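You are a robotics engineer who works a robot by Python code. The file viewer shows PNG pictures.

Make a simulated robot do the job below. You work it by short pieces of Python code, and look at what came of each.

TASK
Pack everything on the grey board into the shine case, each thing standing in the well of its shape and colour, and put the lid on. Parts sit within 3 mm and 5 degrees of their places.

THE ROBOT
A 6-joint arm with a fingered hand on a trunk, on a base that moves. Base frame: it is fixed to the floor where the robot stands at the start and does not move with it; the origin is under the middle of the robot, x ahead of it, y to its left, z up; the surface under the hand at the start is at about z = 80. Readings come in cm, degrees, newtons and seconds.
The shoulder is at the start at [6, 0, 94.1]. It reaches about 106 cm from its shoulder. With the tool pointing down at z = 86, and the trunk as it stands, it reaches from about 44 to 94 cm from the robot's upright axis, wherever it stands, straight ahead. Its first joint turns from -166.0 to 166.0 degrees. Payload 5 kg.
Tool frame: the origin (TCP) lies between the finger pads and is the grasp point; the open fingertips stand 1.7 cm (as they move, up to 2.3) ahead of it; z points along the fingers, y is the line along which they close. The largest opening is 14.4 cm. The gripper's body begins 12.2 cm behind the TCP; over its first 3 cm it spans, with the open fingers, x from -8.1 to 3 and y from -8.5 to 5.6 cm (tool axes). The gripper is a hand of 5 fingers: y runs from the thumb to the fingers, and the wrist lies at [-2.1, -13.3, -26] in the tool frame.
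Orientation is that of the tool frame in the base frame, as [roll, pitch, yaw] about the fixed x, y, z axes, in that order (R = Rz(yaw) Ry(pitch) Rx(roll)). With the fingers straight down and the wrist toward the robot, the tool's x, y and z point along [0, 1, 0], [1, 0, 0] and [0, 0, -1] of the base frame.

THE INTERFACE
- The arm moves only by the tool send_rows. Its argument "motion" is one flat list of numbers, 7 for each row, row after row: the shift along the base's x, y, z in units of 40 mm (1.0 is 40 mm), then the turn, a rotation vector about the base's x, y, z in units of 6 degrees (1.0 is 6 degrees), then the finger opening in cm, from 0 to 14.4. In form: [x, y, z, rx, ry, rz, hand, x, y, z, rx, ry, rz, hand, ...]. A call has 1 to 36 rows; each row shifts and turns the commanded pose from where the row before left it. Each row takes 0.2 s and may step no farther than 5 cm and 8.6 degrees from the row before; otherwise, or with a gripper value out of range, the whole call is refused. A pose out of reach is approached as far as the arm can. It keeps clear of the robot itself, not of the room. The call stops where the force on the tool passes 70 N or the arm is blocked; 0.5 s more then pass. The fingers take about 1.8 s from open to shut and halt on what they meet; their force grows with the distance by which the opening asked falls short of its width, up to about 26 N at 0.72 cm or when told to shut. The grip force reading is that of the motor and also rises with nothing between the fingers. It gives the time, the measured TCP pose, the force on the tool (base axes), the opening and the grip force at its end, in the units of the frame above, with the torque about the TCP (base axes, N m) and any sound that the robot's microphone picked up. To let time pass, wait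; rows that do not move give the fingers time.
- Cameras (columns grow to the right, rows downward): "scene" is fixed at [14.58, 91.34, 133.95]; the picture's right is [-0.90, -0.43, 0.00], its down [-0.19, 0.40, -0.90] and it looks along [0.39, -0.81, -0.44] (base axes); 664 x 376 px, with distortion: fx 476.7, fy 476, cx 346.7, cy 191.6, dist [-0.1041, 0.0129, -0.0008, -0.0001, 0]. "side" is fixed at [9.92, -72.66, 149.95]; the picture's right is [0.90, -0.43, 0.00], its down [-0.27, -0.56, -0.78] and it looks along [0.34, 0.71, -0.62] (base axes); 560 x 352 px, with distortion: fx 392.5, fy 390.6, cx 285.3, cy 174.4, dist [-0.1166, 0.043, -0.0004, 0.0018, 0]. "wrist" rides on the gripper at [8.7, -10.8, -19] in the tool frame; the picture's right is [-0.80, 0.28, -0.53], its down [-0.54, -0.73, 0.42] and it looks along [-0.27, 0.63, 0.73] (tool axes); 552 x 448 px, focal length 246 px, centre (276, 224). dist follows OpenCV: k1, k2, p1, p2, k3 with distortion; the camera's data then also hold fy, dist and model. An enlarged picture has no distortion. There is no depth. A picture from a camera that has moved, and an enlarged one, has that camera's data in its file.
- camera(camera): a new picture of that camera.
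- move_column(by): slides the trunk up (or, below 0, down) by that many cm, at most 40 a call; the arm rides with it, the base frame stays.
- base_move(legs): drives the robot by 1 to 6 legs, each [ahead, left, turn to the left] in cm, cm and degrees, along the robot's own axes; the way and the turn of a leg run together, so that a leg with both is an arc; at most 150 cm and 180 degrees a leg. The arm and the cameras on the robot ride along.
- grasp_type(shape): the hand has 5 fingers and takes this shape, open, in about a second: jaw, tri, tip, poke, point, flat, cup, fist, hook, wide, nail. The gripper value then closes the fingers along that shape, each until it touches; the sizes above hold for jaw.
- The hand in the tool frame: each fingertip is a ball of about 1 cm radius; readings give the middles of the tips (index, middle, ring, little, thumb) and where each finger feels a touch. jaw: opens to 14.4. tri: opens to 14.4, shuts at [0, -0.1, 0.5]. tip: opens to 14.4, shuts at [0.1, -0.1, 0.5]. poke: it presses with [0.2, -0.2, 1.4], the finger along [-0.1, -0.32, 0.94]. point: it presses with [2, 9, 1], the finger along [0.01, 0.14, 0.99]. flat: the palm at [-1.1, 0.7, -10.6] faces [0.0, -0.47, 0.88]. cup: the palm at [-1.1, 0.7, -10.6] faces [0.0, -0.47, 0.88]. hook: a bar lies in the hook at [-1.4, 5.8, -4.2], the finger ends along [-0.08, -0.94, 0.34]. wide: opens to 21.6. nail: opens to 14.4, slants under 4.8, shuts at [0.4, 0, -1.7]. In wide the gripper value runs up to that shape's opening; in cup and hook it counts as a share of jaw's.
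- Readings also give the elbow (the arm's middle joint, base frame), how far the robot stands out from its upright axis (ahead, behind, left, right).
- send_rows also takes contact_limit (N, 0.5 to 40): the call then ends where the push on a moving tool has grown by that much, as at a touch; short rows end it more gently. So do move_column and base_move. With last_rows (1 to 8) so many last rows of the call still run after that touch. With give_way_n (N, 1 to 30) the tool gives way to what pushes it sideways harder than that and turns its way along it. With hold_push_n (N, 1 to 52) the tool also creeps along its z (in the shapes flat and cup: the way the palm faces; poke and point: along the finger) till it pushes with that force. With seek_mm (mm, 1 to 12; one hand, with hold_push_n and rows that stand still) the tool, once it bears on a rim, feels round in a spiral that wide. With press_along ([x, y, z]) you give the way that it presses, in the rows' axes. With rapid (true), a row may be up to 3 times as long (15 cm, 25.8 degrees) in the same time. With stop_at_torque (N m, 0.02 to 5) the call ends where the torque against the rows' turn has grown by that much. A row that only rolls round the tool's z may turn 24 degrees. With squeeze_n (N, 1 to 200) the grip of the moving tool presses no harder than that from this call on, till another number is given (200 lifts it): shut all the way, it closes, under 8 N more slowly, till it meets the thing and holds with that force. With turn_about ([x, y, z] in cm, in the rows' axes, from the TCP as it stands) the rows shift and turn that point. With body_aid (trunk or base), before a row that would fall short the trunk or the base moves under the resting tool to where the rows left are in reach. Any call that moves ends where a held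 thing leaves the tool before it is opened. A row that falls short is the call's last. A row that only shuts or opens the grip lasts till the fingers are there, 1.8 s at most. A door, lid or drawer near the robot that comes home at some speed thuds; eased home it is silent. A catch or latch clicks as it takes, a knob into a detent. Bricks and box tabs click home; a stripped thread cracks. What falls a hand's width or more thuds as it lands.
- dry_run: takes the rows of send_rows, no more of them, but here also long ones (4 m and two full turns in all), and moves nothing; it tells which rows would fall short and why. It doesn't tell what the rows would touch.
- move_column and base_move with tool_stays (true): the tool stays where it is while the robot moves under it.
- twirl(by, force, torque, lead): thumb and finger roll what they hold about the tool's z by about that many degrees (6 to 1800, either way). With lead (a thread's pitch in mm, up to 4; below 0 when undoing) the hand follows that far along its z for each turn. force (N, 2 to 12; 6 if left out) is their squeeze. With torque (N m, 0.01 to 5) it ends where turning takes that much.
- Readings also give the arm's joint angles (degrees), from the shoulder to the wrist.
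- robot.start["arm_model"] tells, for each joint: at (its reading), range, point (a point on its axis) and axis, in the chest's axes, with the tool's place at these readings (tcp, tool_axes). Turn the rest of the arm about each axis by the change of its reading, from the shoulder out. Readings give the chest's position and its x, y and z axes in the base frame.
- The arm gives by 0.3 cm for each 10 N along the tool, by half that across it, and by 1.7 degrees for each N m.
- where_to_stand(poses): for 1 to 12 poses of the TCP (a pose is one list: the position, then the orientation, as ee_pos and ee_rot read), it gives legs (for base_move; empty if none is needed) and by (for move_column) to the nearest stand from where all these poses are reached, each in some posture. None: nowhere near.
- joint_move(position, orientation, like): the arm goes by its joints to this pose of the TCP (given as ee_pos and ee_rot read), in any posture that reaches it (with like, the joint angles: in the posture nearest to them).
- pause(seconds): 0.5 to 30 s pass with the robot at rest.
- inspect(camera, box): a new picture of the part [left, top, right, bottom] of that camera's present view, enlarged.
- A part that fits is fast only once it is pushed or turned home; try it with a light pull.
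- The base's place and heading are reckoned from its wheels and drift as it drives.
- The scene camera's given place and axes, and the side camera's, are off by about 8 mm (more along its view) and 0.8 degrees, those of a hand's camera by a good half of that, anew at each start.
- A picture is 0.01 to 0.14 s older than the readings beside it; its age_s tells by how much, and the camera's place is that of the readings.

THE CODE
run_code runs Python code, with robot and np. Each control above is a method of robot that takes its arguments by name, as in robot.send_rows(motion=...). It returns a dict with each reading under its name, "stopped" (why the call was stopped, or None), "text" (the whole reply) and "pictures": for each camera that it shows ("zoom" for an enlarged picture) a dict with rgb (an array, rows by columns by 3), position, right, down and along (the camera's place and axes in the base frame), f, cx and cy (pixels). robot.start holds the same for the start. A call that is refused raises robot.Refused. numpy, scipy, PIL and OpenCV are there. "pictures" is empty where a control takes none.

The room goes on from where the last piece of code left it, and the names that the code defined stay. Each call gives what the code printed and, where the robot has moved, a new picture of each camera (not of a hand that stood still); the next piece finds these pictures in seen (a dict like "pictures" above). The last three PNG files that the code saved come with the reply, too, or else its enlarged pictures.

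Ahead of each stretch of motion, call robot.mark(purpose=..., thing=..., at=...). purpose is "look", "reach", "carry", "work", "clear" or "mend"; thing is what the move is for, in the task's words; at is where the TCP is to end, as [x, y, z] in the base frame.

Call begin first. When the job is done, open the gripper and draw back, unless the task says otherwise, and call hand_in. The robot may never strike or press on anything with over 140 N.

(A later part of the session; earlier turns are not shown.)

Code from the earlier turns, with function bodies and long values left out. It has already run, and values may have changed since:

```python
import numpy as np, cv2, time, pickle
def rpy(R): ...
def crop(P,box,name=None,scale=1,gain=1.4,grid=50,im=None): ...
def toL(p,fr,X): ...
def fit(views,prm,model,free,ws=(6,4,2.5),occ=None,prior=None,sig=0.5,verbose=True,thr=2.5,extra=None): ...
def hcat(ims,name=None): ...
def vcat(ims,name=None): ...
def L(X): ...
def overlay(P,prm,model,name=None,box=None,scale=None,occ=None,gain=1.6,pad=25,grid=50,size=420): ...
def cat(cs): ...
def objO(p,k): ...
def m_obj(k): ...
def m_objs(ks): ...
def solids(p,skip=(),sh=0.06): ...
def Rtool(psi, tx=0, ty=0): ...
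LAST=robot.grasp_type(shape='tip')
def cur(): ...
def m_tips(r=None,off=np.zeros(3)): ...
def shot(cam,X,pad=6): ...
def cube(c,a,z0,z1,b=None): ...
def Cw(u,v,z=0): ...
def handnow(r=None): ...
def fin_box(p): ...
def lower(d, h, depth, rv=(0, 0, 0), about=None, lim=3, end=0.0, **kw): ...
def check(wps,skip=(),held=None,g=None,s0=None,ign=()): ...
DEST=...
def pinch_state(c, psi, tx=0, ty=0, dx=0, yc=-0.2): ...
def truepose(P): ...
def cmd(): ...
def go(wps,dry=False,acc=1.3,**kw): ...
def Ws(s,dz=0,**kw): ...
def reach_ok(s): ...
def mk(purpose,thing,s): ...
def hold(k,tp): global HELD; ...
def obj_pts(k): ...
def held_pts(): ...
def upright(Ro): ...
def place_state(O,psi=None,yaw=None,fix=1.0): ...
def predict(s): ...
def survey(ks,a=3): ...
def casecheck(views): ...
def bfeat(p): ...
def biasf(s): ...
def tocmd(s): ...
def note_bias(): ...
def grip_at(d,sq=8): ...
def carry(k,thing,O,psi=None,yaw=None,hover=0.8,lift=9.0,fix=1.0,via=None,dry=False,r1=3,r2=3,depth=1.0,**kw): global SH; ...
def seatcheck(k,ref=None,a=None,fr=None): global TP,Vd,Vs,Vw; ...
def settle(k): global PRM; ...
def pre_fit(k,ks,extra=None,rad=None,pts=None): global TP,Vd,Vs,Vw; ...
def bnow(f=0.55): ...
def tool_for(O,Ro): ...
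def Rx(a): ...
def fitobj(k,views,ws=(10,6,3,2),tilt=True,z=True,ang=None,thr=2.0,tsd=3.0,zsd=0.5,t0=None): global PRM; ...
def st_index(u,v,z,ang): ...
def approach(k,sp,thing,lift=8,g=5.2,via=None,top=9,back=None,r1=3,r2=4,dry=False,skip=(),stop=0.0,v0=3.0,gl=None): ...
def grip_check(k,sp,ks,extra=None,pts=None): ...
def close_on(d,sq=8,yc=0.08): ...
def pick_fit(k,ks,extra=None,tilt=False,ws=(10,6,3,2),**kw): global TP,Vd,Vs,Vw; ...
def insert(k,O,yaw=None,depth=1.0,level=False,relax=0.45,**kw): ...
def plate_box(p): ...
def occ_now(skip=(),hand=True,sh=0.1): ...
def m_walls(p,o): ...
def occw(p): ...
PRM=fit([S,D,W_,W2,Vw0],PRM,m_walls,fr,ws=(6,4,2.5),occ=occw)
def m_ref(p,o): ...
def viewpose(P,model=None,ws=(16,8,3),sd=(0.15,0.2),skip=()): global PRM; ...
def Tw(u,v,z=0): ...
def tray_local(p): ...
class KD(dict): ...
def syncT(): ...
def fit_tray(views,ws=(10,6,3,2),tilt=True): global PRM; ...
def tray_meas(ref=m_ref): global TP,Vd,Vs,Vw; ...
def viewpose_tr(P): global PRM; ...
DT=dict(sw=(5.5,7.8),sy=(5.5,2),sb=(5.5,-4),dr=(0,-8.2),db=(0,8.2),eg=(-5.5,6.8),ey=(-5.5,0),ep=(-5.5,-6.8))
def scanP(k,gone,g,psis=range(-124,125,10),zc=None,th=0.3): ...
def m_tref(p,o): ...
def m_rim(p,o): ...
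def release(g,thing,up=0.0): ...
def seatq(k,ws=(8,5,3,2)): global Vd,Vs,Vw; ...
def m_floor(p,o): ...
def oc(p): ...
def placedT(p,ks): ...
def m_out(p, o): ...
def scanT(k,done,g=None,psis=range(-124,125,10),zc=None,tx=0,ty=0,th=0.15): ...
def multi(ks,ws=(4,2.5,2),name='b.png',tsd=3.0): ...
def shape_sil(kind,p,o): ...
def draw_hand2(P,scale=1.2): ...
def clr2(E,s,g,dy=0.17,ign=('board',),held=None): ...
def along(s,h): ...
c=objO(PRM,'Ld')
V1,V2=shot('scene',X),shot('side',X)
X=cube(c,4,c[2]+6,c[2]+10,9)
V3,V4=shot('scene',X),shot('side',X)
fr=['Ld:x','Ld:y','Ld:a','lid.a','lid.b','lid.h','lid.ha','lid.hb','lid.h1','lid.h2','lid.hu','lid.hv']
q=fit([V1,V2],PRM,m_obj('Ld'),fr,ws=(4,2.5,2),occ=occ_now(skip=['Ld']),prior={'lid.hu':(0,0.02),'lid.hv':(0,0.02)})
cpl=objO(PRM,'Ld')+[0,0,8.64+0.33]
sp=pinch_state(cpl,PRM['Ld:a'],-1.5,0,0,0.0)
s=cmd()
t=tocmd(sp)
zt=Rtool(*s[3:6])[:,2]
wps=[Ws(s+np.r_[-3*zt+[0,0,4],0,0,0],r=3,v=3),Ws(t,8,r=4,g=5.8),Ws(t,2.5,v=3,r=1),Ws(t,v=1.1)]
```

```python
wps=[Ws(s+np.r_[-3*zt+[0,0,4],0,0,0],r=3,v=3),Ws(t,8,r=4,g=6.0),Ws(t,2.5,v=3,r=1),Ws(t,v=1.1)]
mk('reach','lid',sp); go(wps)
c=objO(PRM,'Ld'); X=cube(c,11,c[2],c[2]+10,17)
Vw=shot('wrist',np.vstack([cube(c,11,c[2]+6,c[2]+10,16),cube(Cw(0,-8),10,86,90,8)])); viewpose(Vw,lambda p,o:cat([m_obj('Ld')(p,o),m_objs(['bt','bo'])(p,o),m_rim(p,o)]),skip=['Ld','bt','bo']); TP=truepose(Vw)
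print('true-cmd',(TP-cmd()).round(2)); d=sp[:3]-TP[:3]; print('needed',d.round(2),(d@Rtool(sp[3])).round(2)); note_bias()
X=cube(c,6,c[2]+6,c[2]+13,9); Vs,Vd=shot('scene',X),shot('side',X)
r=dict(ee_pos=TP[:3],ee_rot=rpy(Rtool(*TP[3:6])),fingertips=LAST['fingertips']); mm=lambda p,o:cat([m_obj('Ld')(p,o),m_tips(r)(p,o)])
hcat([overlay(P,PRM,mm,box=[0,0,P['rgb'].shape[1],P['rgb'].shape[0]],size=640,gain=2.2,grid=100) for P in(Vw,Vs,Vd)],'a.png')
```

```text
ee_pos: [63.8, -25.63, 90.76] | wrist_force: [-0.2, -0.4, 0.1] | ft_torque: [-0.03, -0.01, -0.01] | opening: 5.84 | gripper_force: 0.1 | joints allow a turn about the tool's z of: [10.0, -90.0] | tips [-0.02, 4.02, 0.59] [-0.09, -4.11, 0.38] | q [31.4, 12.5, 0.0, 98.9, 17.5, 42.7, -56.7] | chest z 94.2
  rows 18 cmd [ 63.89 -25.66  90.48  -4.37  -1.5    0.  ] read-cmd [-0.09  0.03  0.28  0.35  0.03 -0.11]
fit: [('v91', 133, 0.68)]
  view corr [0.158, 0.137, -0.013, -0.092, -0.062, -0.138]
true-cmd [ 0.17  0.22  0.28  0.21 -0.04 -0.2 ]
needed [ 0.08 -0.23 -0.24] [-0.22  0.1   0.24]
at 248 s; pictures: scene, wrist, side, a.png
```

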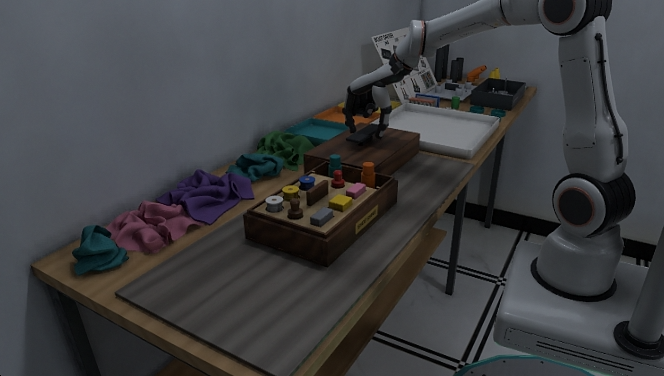

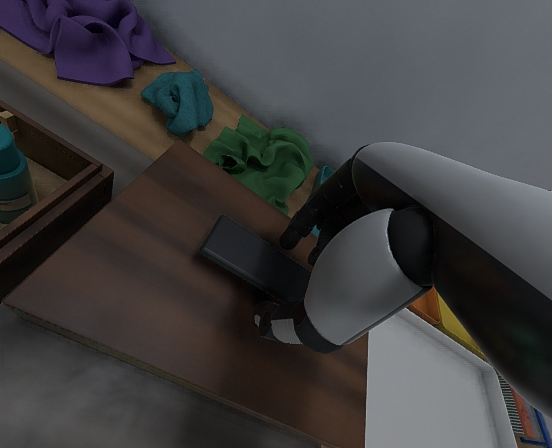

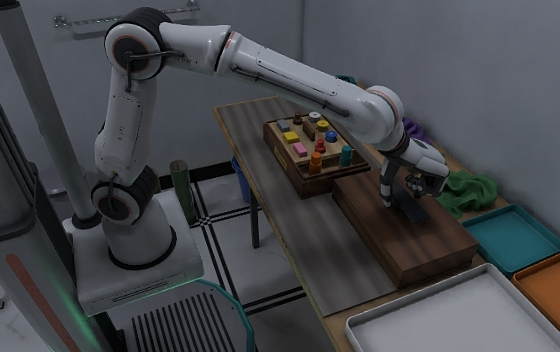

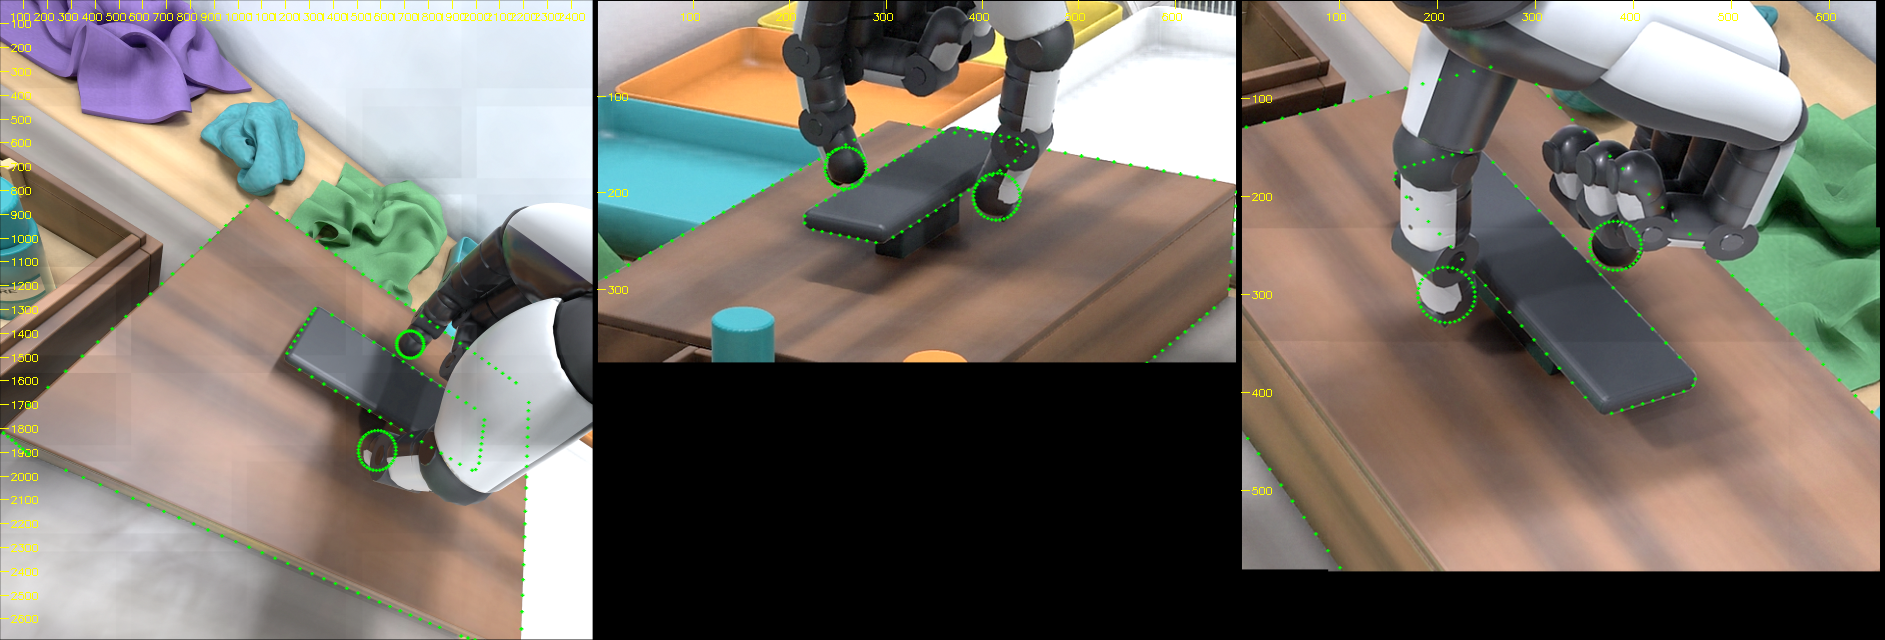

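```python
X=cube(Cw(0,0),11,81,92,17); V1,V2=shot('scene',X),shot('side',X)
fit_tray([V1,V2],ws=(3,2)) if False else None
P0=dict(PRM)
for q_ in DT:
    fitobj(q_,[V1,V2],ws=(3,2),tsd=3.0); t_=toL(PRM,'T',objO(PRM,q_))[0]; print('>>',q_,'off mm',(10*(t_-[*DT[q_],-0.8])).round(1),'tilt',round(float(np.hypot(PRM[q_+':tx'],PRM[q_+':ty'])),1),'yaw',round(PRM[q_+':a']-PRM['Ta'],1) if q_[0]=='e' else '')
for q_ in('bt','bo'):
    fitobj(q_,[V1,V2],ws=(3,2),tsd=1.0); t_=L(objO(PRM,q_)); print('>>',q_,'off mm',(10*(t_-[*DEST[q_],-1])).round(1))
qq=fit([V1,V2],PRM,lambda p,o:cat([m_out(p,o),m_rim(p,o)]),['Cx','Cy','Ca'],ws=(3,2),occ=occ_now(sh=-0.1)); print('case',[round(qq[f]-PRM[f],3) for f in('Cx','Cy','Ca')])
hcat([overlay(P,PRM,lambda p,o:cat([m_objs(list(DT)+['bt','bo'])(p,o),m_out(p,o),m_rim(p,o)]),occ=occ_now(sh=0.15),size=950,gain=2.2) for P in(V1,V2)],'a.png')
PRM=P0
```

```text
fit: [('scene', 49, 0.15), ('side', 42, 0.26)]
   {'sw:x': (65.039, 0.01), 'sw:y': (18.628, 0.009), 'sw:z': (86.68, 0.004), 'sw:tx': (-0.108, 0.159), 'sw:ty': (-0.249, 0.178)}
>> sw off mm [ 0.2 -0.7 -0. ] tilt 0.3 yaw 
fit: [('scene', 50, 0.19), ('side', 47, 0.26)]
   {'sy:x': (64.647, 0.01), 'sy:y': (12.958, 0.01), 'sy:z': (86.679, 0.004), 'sy:tx': (-0.179, 0.158), 'sy:ty': (-0.259, 0.174)}
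>> sy off mm [ 0.6  0.4 -0.1] tilt 0.3 yaw 
fit: [('scene', 46, 0.18), ('side', 42, 0.27)]
   {'sb:x': (64.009, 0.011), 'sb:y': (6.982, 0.01), 'sb:z': (86.684, 0.004), 'sb:tx': (0.074, 0.167), 'sb:ty': (-0.307, 0.188)}
>> sb off mm [-1.1  0.4 -0. ] tilt 0.3 yaw 
fit: [('scene', 72, 0.54), ('side', 75, 0.33)]
   {'dr:x': (58.263, 0.008), 'dr:y': (3.212, 0.012), 'dr:z': (86.685, 0.004), 'dr:tx': (-0.013, 0.201), 'dr:ty': (-0.239, 0.154)}
>> dr off mm [-0.5  0.3 -0. ] tilt 0.2 yaw 
fit: [('scene', 80, 0.48), ('side', 65, 0.57)]
   {'db:x': (59.525, 0.008), 'db:y': (19.554, 0.012), 'db:z': (86.689, 0.004), 'db:tx': (0.286, 0.195), 'db:ty': (-0.071, 0.152)}
>> db off mm [-0.5  0.2  0. ] tilt 0.3 yaw 
fit: [('scene', 21, 0.16), ('side', 22, 0.2)]
   {'eg:x': (54.076, 0.015), 'eg:y': (18.561, 0.009), 'eg:z': (86.692, 0.006), 'eg:a': (-4.502, 0.222), 'eg:tx': (-0.026, 0.262), 'eg:ty': (0.16, 0.515)}
>> eg off mm [0.9 0.1 0.1] tilt 0.2 yaw -0.1
fit: [('scene', 17, 0.14), ('side', 20, 0.32)]
   {'ey:x': (53.33, 0.011), 'ey:y': (11.71, 0.01), 'ey:z': (86.698, 0.007), 'ey:a': (-5.456, 0.398), 'ey:tx': (-0.145, 0.488), 'ey:ty': (0.922, 0.341)}
>> ey off mm [-1.2 -0.8  0.1] tilt 0.9 yaw -1.0
fit: [('scene', 20, 0.19), ('side', 20, 0.31)]
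   {'ep:x': (52.879, 0.016), 'ep:y': (5.151, 0.011), 'ep:z': (86.702, 0.006), 'ep:a': (-5.241, 0.261), 'ep:tx': (-1.325, 0.323), 'ep:ty': (-0.152, 0.546)}
>> ep off mm [-0.7  1.5  0.2] tilt 1.3 yaw -0.8
fit: [('scene', 43, 0.58), ('side', 44, 0.28)]
   {'bt:x': (62.29, 0.017), 'bt:y': (-3.6, 0.025), 'bt:z': (81.702, 0.007), 'bt:tx': (-0.197, 0.18), 'bt:ty': (0.608, 0.117)}
>> bt off mm [-0.8 -1.2  0.1]
fit: [('scene', 37, 0.2), ('side', 42, 0.14)]
   {'bo:x': (53.452, 0.015), 'bo:y': (-2.878, 0.029), 'bo:z': (81.696, 0.005), 'bo:tx': (-0.375, 0.211), 'bo:ty': (-0.044, 0.111)}
>> bo off mm [ 0.5 -0.7  0. ]
fit: [('scene', 0, None), ('side', 0, None)]
case [0.0, 0.0, 0.0]
at 248 s; pictures: a.png
```

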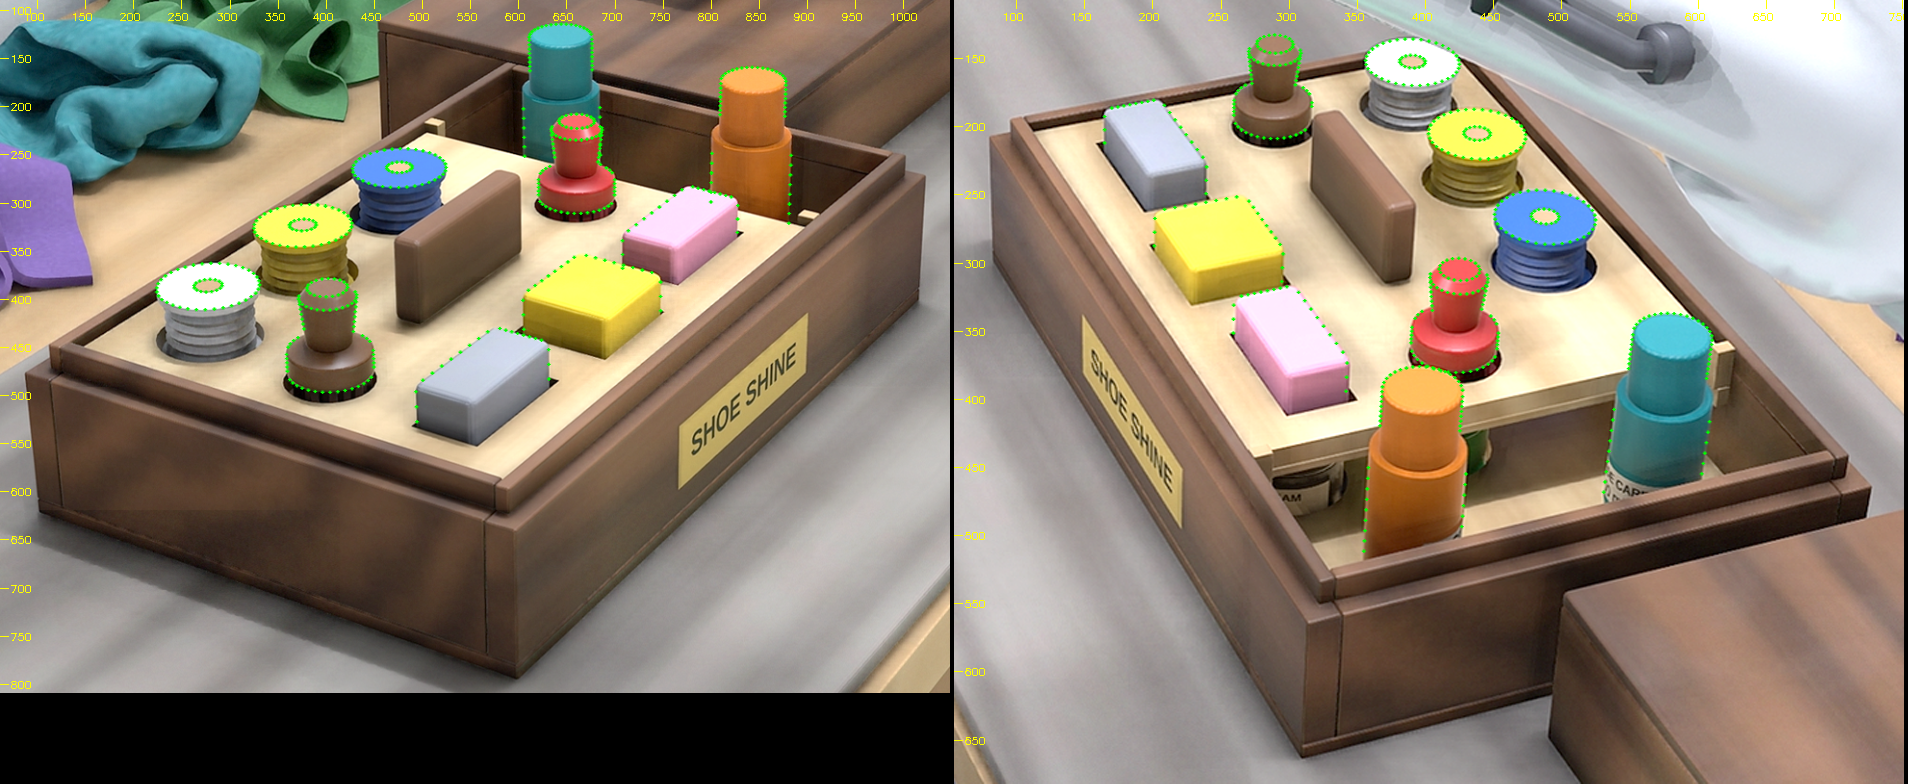

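```python
def oc_noc(p):
    B,C=solids(p,sh=-0.15); return B+[fin_box(p)],C,handnow()
def m_shell(p,o): return cat([m_out(p,o),m_rim(p,o)])
qq=fit([V1,V2],PRM,m_shell,['Cx','Cy','Ca','ou','ov'],ws=(3,2),occ=oc_noc); print({f:(round(qq[f],3),round(qq[f]-PRM[f],3),round(float(qq['_sd'][f]),3)) for f in('Cx','Cy','Ca','ou','ov')})
qq2=fit([V1,V2],PRM,m_shell,['Cx','Cy','Ca'],ws=(3,2),occ=oc_noc); print({f:(round(qq2[f],3),round(qq2[f]-PRM[f],3),round(float(qq2['_sd'][f]),3)) for f in('Cx','Cy','Ca')})
hcat([overlay(P,qq,m_shell,occ=oc_noc,size=950,gain=2.2) for P in(V1,V2)],'a.png')
VC=(V1,V2)
```

```text
fit: [('scene', 147, 0.35), ('side', 120, 0.2)]
{'Cx': (58.746, 0.0, 0.003), 'Cy': (8.008, -0.012, 0.004), 'Ca': (-4.356, 0.004, 0.014), 'ou': (10.176, -0.024, 0.004), 'ov': (15.675, -0.015, 0.006)}
fit: [('scene', 134, 0.36), ('side', 119, 0.31)]
{'Cx': (58.751, 0.005, 0.002), 'Cy': (7.998, -0.022, 0.004), 'Ca': (-4.332, 0.028, 0.015)}
at 248 s; pictures: a.png
```

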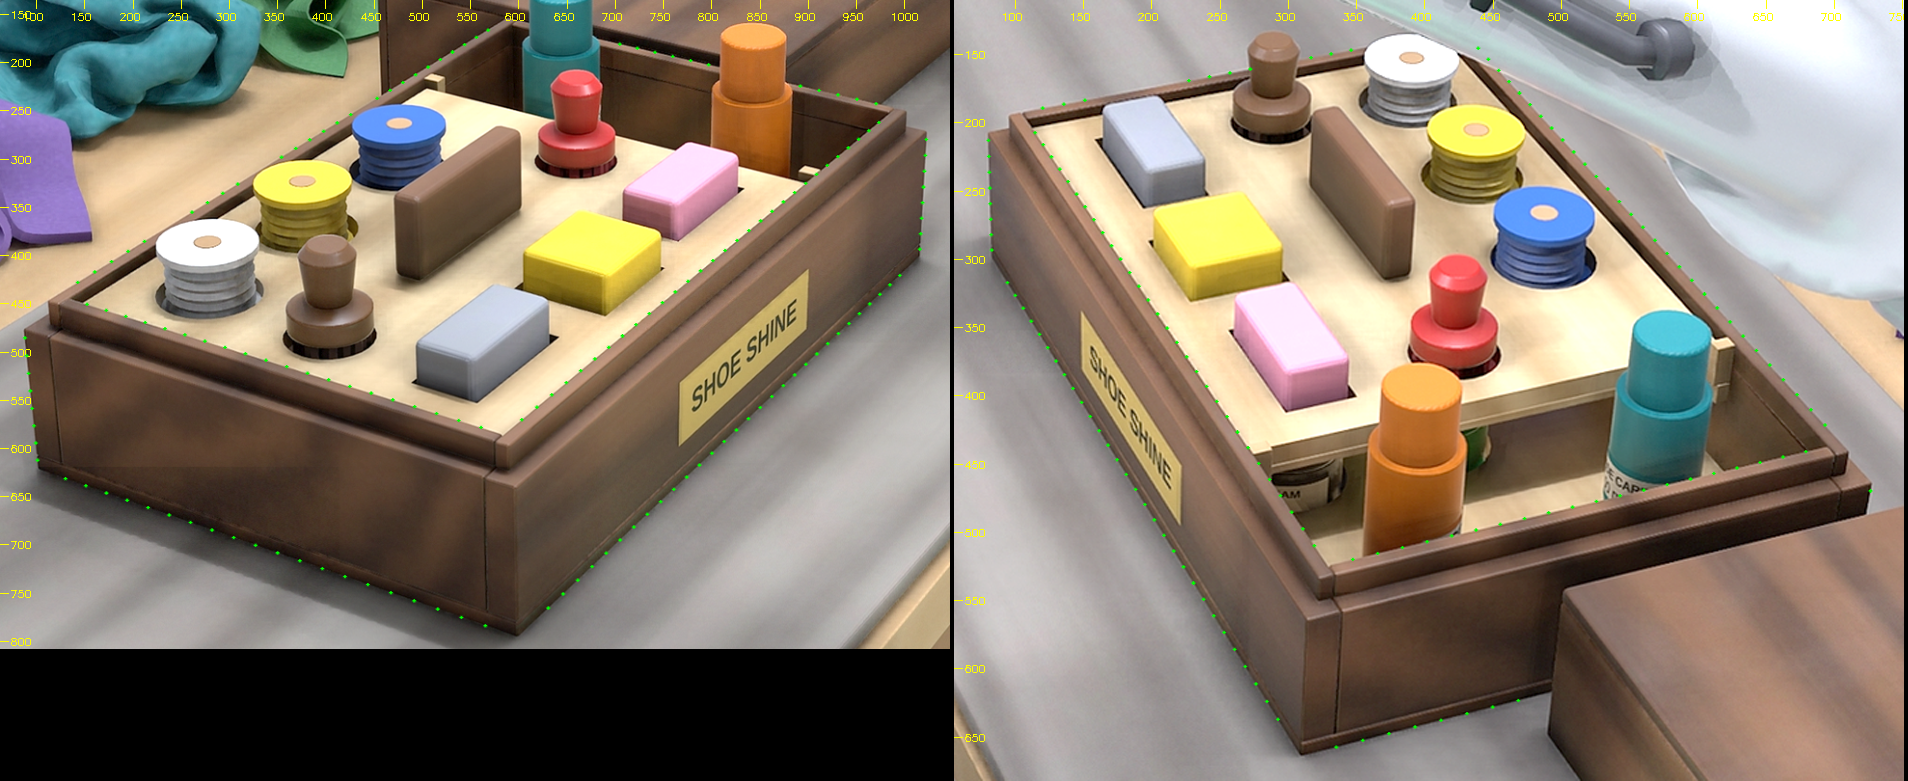

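```python
close_on(d,sq=20,yc=0.0)
def lid_meas(ws=(8,4,2),tilt=True,z=True,wrist=True,ref=None):
    global Vw,Vs,Vd,TP,PRM
    c=objO(PRM,'Ld'); X=cube(c,12,c[2]-2,c[2]+10,17); Vs,Vd=shot('scene',X),shot('side',X)
    fitobj('Ld',[Vs,Vd],ws=ws,tilt=tilt,z=z)
    if wrist:
        Vw=shot('wrist',cube(c,11,c[2]-3,c[2]+10,16.5)); viewpose(Vw,lambda p,o:m_obj('Ld')(p,o),skip=['Ld']); TP=truepose(Vw); print('  true',TP.round(2),'true-cmd',(TP-cmd()).round(2))
    hcat([overlay(P,PRM,m_obj('Ld'),occ=occ_now(skip=['Ld']),size=900,gain=2.3) for P in(Vs,Vd)],'a.png')
PRM.update({f:q[f] for f in ['Ld:x','Ld:y','Ld:a','lid.a','lid.b','lid.h','lid.ha','lid.hb','lid.h1','lid.h2']})
o0=objO(PRM,'Ld'); lid_meas(ws=(5,3,2)); print('moved',objO(PRM,'Ld')-o0); hold('Ld',TP); print('foot in tool',HELD['t'])
c=objO(PRM,'Ld'); X=cube(c,5,c[2]+7,c[2]+12,3); hcat([crop(P,[0,0,P['rgb'].shape[1],P['rgb'].shape[0]],None,1.4,2.8,0) for P in(shot('scene',X),shot('side',X))],'b.png')
```

```text
ee_pos: [64.01, -25.93, 90.35] | wrist_force: [-0.4, 0.1, -0.3] | ft_torque: [-0.02, 0.02, 0.01] | opening: 3.73 | gripper_force: 19.9 | touch: [[-0.07, 2.22, 0.51], -, -, -, [0.0, -2.12, 0.4]] | joints allow a turn about the tool's z of: [10.0, -90.0] | tips [0.05, 2.87, 0.59] [-0.05, -3.07, 0.39] | q [31.6, 13.0, 0.0, 98.7, 17.8, 42.5, -57.1] | chest z 94.2
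fit: [('scene', 101, 0.55), ('side', 123, 0.18)]
   {'Ld:x': (64.149, 0.005), 'Ld:y': (-25.673, 0.004), 'Ld:z': (81.099, 0.004), 'Ld:a': (-4.385, 0.021), 'Ld:tx': (-0.012, 0.019), 'Ld:ty': (-0.071, 0.029)}
fit: [('v92', 70, 0.48)]
  view corr [0.093, 0.099, 0.03, 0.334, -0.214, 0.024]
  true [ 64.03 -25.8   90.53  -4.1   -1.53   0.28] true-cmd [ 0.05  0.08  0.29  0.27 -0.03  0.28]
moved [-0.    0.    0.01]
foot in tool [ 0.09 -0.14  9.43]
at 250 s; pictures: scene, wrist, side, a.png, b.png
```

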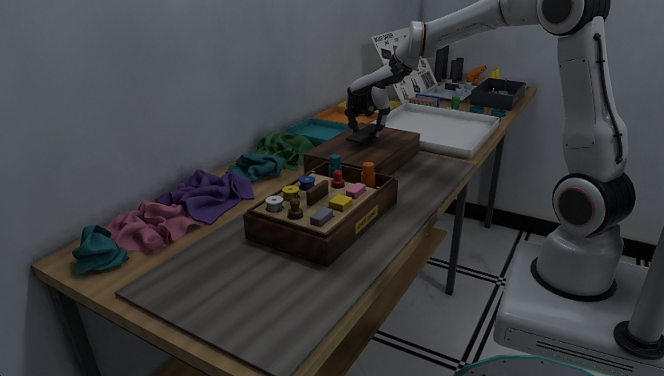

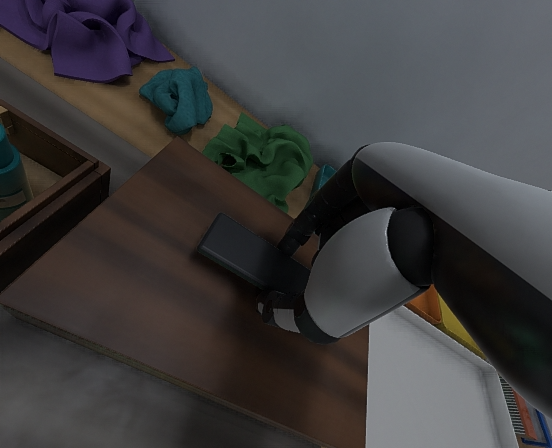

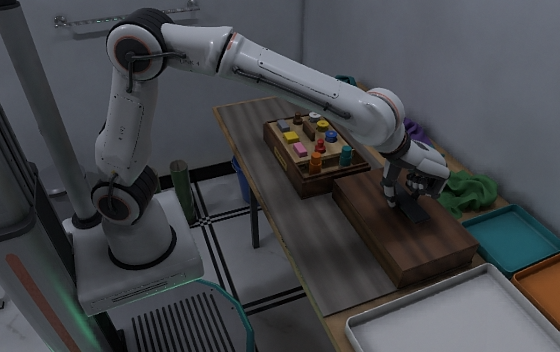

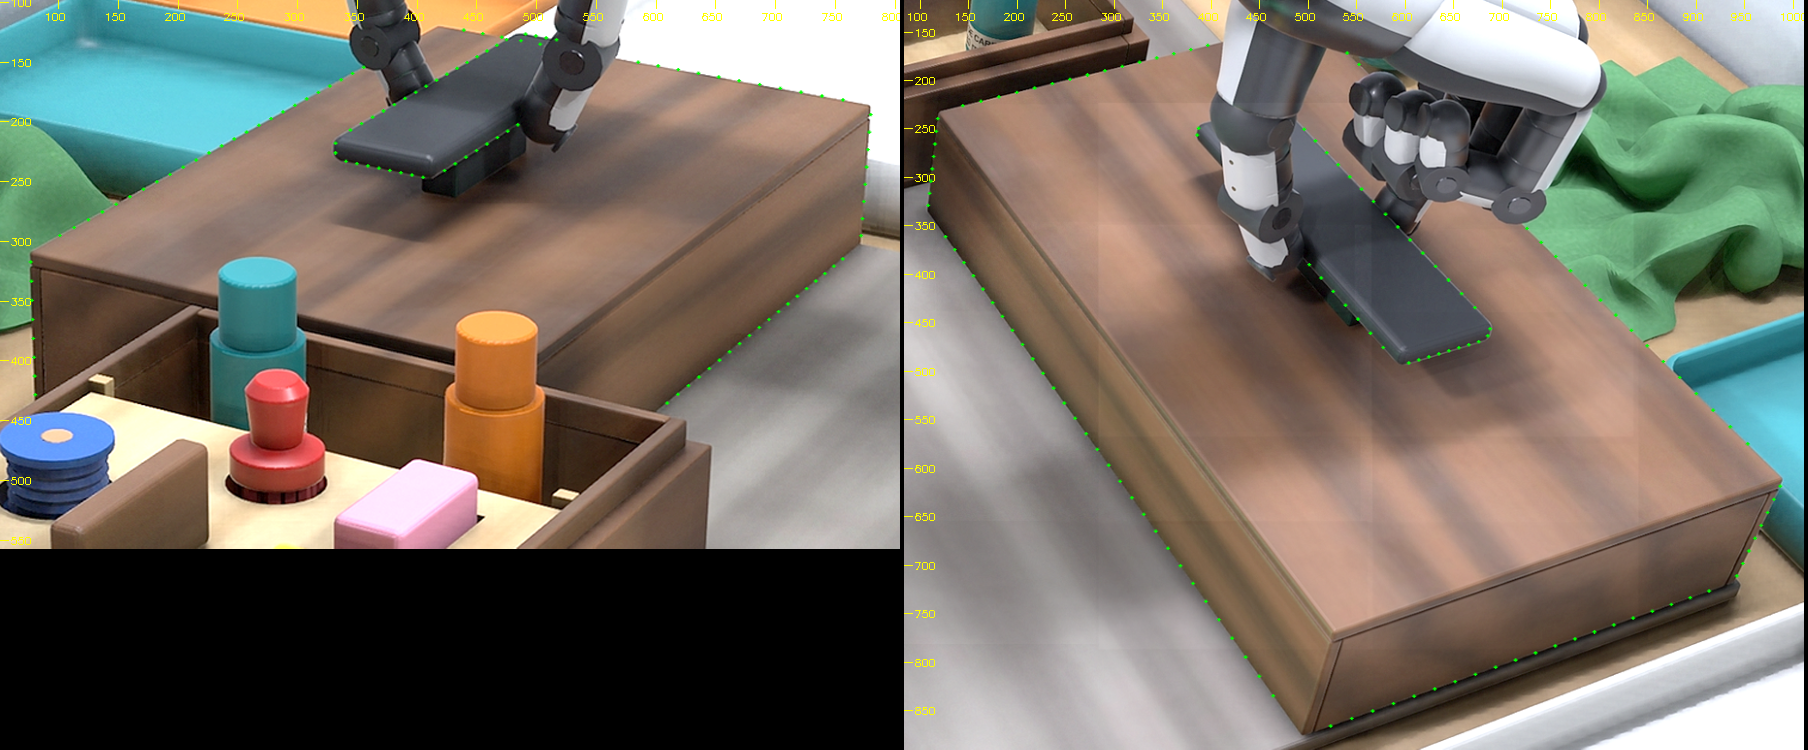

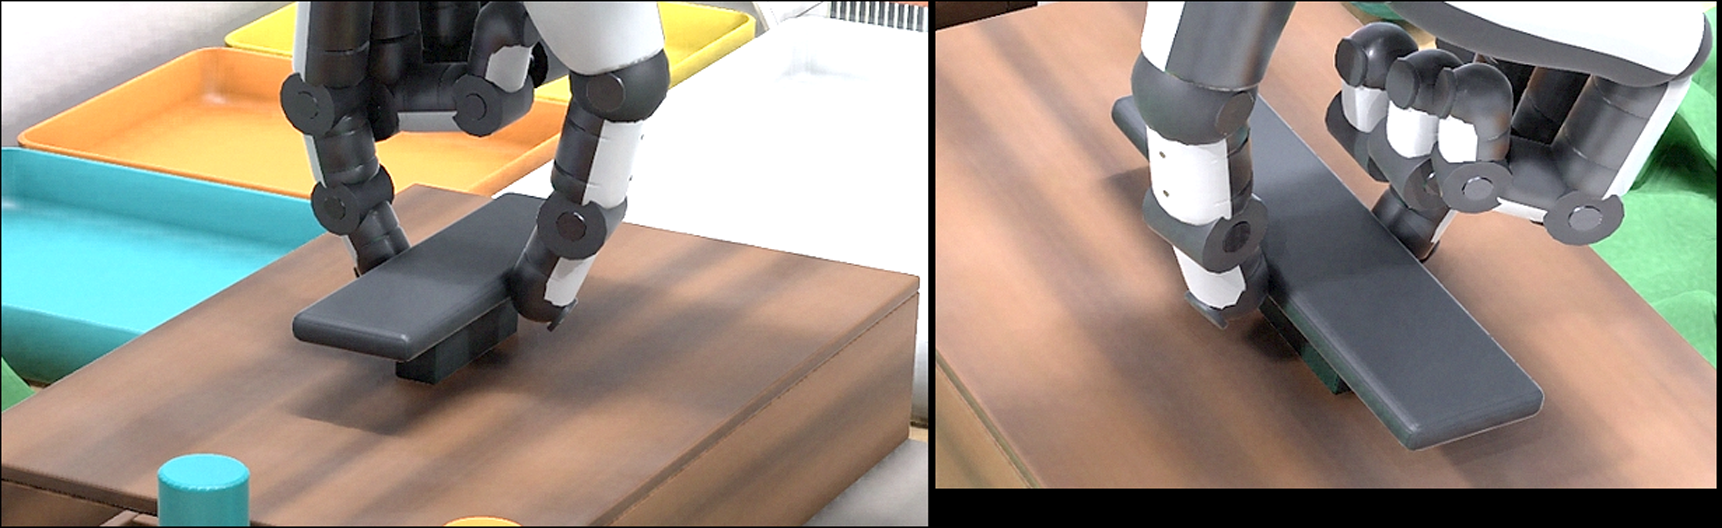

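```python
SHL=tocmd(place_state(Cw(0,0,4.2),None,PRM['Ca'],0)); mk('carry','lid',SHL)
s=cmd(); go([Ws(s,2.0,v=0.8)],acc=0.6)
predict(TP+[0,0,1.85,0,0,0]); lid_meas(ws=(12,6,3,2)); hold('Ld',TP); print('foot in tool',HELD['t'])
```

```text
ee_pos: [64.04, -25.93, 92.54] | wrist_force: [0.6, 0.3, -6.2] | ft_torque: [0.03, -0.03, 0.0] | opening: 3.63 | gripper_force: 20.2 | touch: [[0.01, 2.17, 0.61], -, -, -, [0.02, -2.27, 0.42]] | joints allow a turn about the tool's z of: [150.0, -90.0] | tips [0.05, 2.87, 0.59] [-0.05, -3.07, 0.39] | q [31.7, 12.1, 0.0, 96.8, 15.5, 45.3, -55.9] | chest z 94.19
  rows 4 cmd [ 63.98 -25.88  92.23  -4.37  -1.5    0.  ] read-cmd [ 0.06 -0.05  0.31  0.17  0.03 -0.06]
fit: [('scene', 94, 0.28), ('side', 116, 0.5)]
   {'Ld:x': (64.179, 0.005), 'Ld:y': (-25.781, 0.004), 'Ld:z': (83.057, 0.004), 'Ld:a': (-4.579, 0.024), 'Ld:tx': (-0.314, 0.019), 'Ld:ty': (-0.152, 0.028)}
fit: [('v93', 94, 0.3)]
  view corr [0.127, 0.157, 0.052, -0.214, -0.058, 0.006]
  true [ 64.18 -25.75  92.47  -4.2   -1.55  -0.27] true-cmd [ 0.2   0.13  0.23  0.18 -0.05 -0.27]
foot in tool [ 0.01 -0.25  9.41]
at 251 s; pictures: scene, wrist, side, a.png
```

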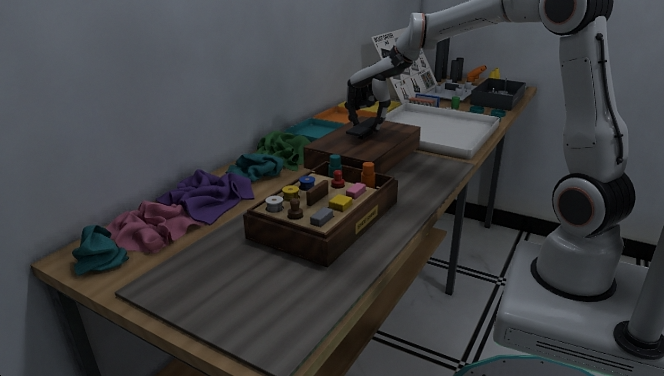

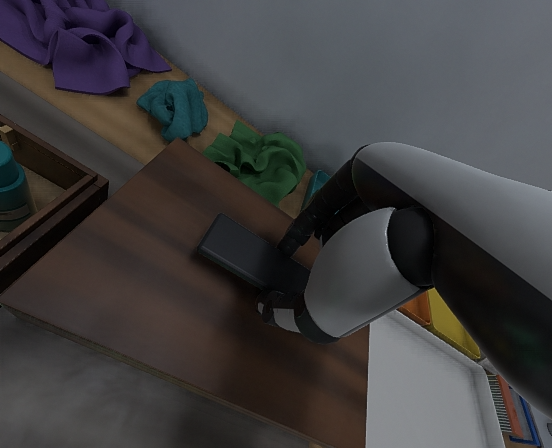

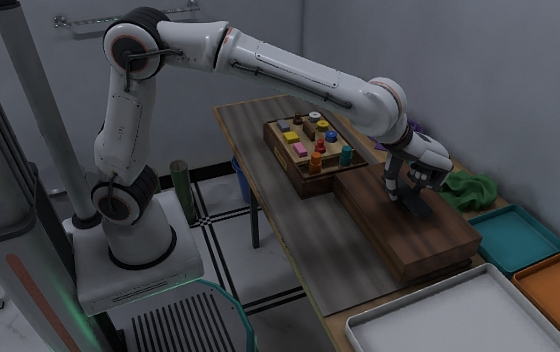

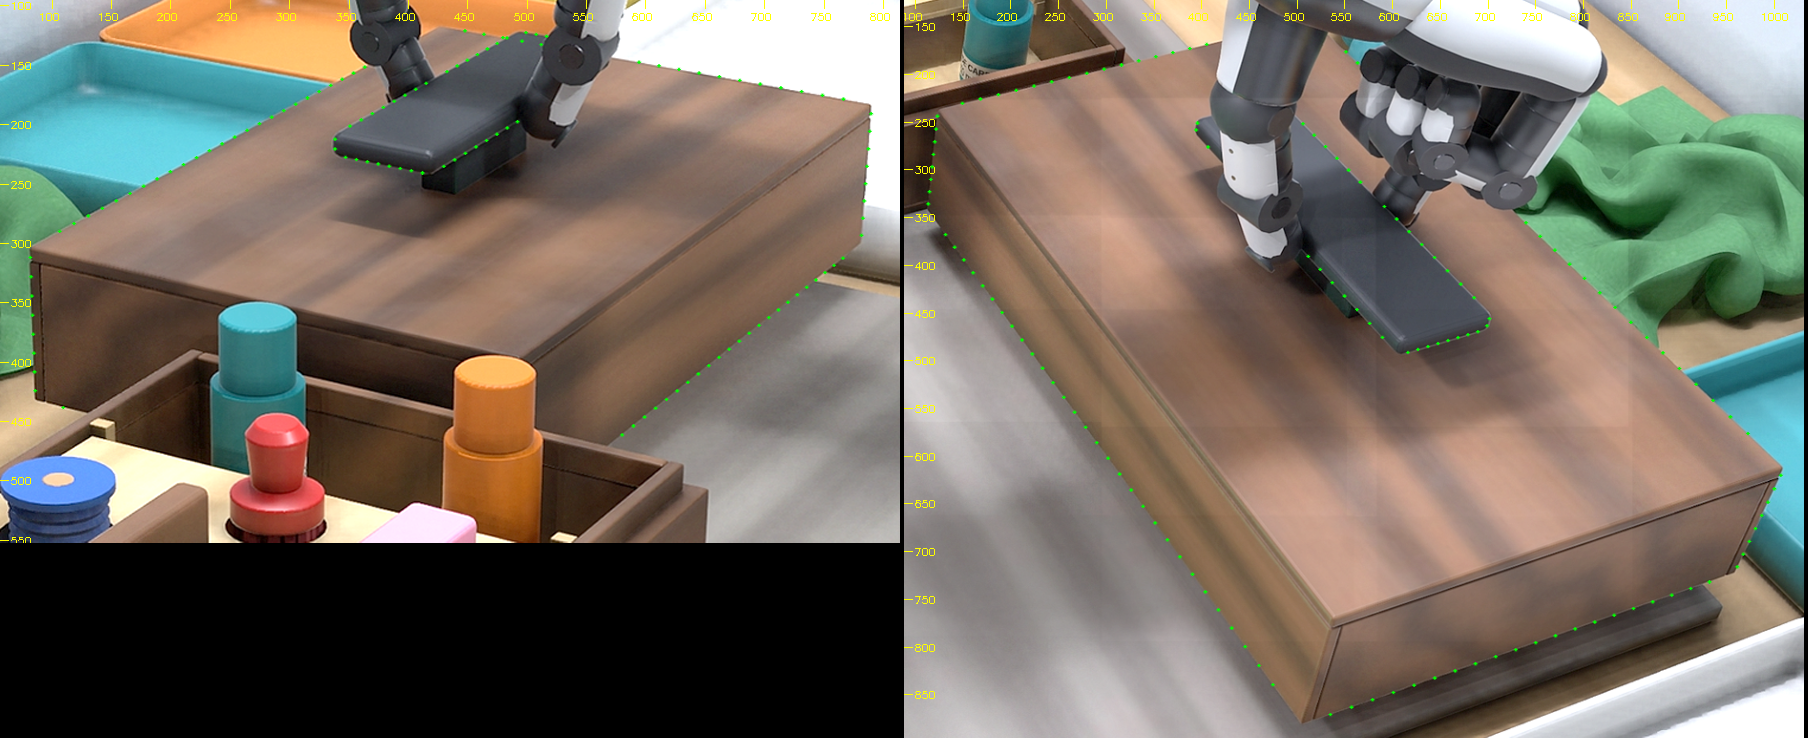

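```python
PRM.update(Cy=8.01,Ca=-4.356)
s=cmd(); b=np.r_[(TP-s)[:3],0,0,0]
SH=place_state(Cw(0,0,5.2+0.7),None,PRM['Ca'],0.0); SH[:3]-=np.array([0.0,0.05,0.25]); SH[3:]-=(TP-s)[3:]
up=s.copy(); up[2]=103.3; top=SH.copy(); top[2]=103.3
wps=[Ws(up,r=3,v=2.5),Ws(top,r=2.5,v=3.6),Ws(SH,v=1.3)]
print(SH); go(wps,dry=True,acc=0.7)
go(wps,acc=0.7)
predict(cmd()+np.r_[0,0.05,0.25,(TP-s)[3:]]); lid_meas(ws=(12,6,3,2)); print('case frame',L(objO(PRM,'Ld')),'yaw',PRM['Ld:a']-PRM['Ca'])
```

```text
[58.75  7.99 97.75 -4.15 -1.5   0.  ]
20 rows; every row is in reach
ee_pos: [58.84, 8.03, 98.04] | wrist_force: [-0.8, -0.6, -6.0] | ft_torque: [-0.03, 0.0, -0.01] | opening: 3.62 | gripper_force: 20.2 | touch: [[0.02, 2.22, 0.68], -, -, -, [0.04, -2.24, 0.41]] | joints allow a turn about the tool's z of: [130.0, -120.0] | tips [0.05, 2.87, 0.59] [-0.03, -3.15, 0.44] | q [-10.0, -9.0, 0.0, 112.8, -25.5, 45.7, 9.6] | chest z 94.1
  rows 20 cmd [58.75  7.99 97.75 -4.15 -1.5   0.  ] read-cmd [0.09 0.04 0.29 0.27 0.16 0.02]
fit: [('scene', 123, 0.3), ('side', 127, 0.35)]
   {'Ld:x': (58.687, 0.004), 'Ld:y': (8.083, 0.005), 'Ld:z': (88.497, 0.003), 'Ld:a': (-4.235, 0.02), 'Ld:tx': (-0.786, 0.014), 'Ld:ty': (-0.177, 0.022)}
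fit: [('v94', 108, 0.28)]
  view corr [0.006, 0.156, 0.022, -0.199, -0.037, 0.037]
  true [58.71  8.17 97.95 -3.84 -1.39 -0.17] true-cmd [-0.03  0.18  0.2   0.31  0.11 -0.17]
case frame [-0.06  0.07  5.8 ] yaw 0.12088772912836543
at 255 s; pictures: scene, wrist, side, a.png
```

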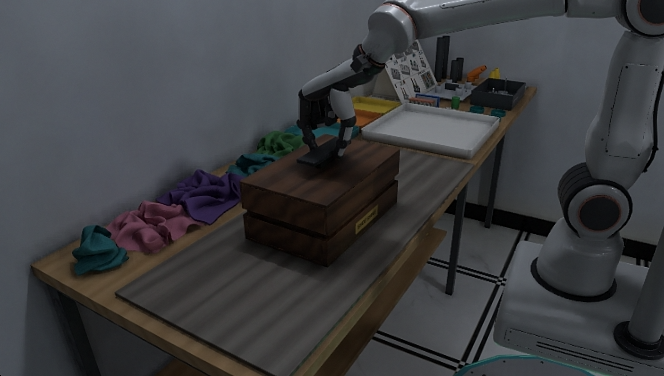

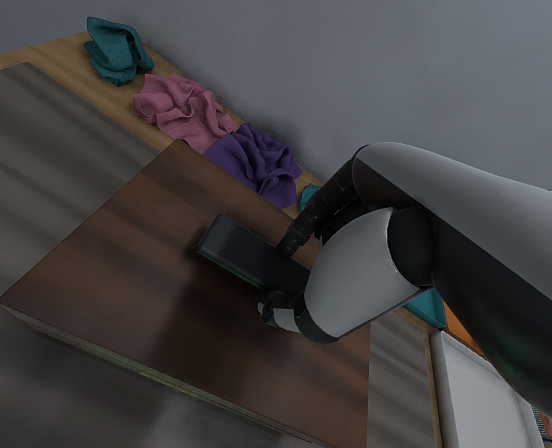

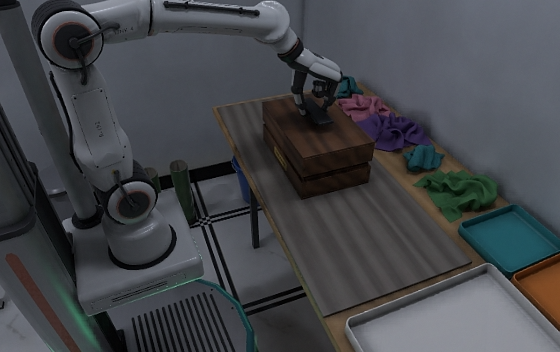

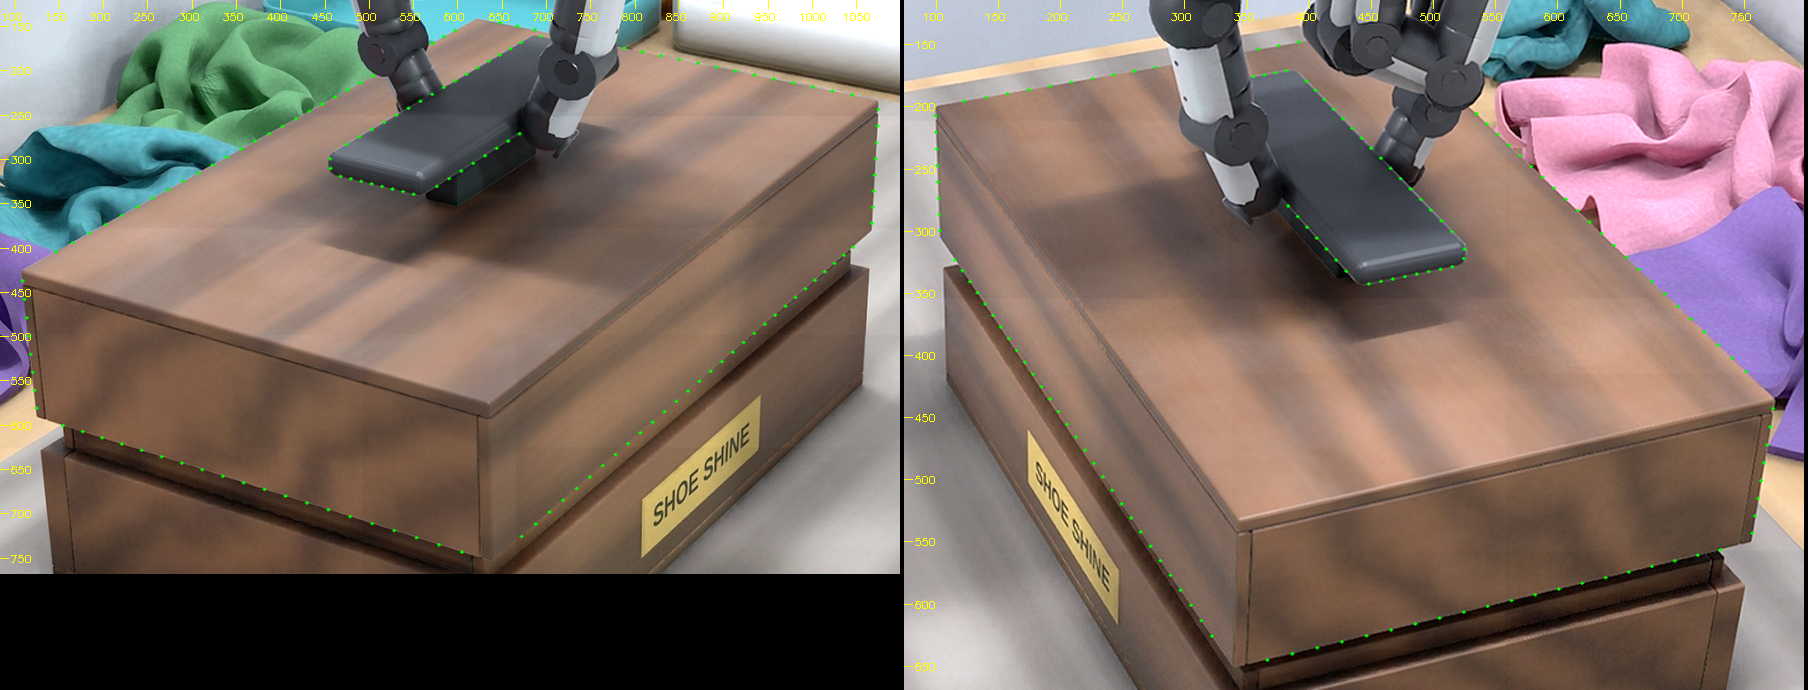

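```python
O=Cw(0,0.015,5.2); o=objO(PRM,'Ld'); dd=(O-o)[:2]; print(dd)
c0=cmd(); lower(dd,o[2]-O[2],1.0,rv=(0,0,PRM['Ca']-PRM['Ld:a']),lim=2.2,end=-0.03)
PRM['Ld:x'],PRM['Ld:y']=O[:2]; PRM['Ld:z']=o[2]+(cur()[2]-98.04); print(LAST['text'])
lid_meas(ws=(8,4,2),wrist=False); print('case frame',L(objO(PRM,'Ld')),'yaw',PRM['Ld:a']-PRM['Ca'])
```

```text
[ 0.06 -0.06]
ee_pos: [58.76, 8.02, 96.3] | wrist_force: [0.7, -1.5, -4.7] | ft_torque: [0.0, -0.01, -0.01] | opening: 3.62 | gripper_force: 19.8 | touch: [[-0.05, 2.15, 0.54], -, -, -, [-0.06, -2.25, 0.45]] | joints allow a turn about the tool's z of: [130.0, -120.0] | tips [0.05, 2.87, 0.59] [-0.1, -3.0, 0.37] | q [-10.0, -8.5, 0.0, 114.5, -25.5, 43.1, 11.2] | chest z 94.11
  moved [-0.08 -0.01 -1.74 -0.05 -0.1  -0.03] foot at -1.14
clock: 257.5
ee_pos: [58.76, 8.02, 96.3]
ee_rot: [178.5, 0.1, 86.2]
wrist_force: [0.7, -1.5, -4.7]
ft_torque: [0.0, -0.01, -0.01]
opening: 3.62
gripper_force: 19.8
shape: tip
fingertips: [[0.05, 2.87, 0.59], [-1.22, -0.36, -8.33], [-3.52, -0.62, -9.31], [-5.17, -0.82, -10.0], [-0.1, -3.0, 0.37]]
touch: [[-0.05, 2.15, 0.54], -, -, -, [-0.06, -2.25, 0.45]]
joint angles: [-10.0, -8.5, 0.0, 114.5, -25.5, 43.1, 11.2]
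elbow: [4.57, -0.03, 129.77]
joints allow a turn about the tool's z of: [130.0, -120.0]
trunk travel left (down, up): [-35.0, 24.0]
robot x, y, heading: [-0.46, -0.05, -0.3]
stands out: [65.2, 31.9, 31.9, 31.9]
chest position: [0.13, 0.05, 94.11]
chest axes: [[1.0, 0.0, -0.0008], [0.0, 1.0, -0.0005], [0.0008, 0.0005, 1.0]]
fit: [('scene', 129, 0.42), ('side', 116, 0.35)]
   {'Ld:x': (58.782, 0.004), 'Ld:y': (8.075, 0.005), 'Ld:z': (86.899, 0.003), 'Ld:a': (-3.963, 0.02), 'Ld:tx': (-0.067, 0.014), 'Ld:ty': (-0.052, 0.023)}
case frame [0.03 0.07 4.21] yaw 0.3928703724791549
at 257 s; pictures: scene, wrist, side, a.png
```

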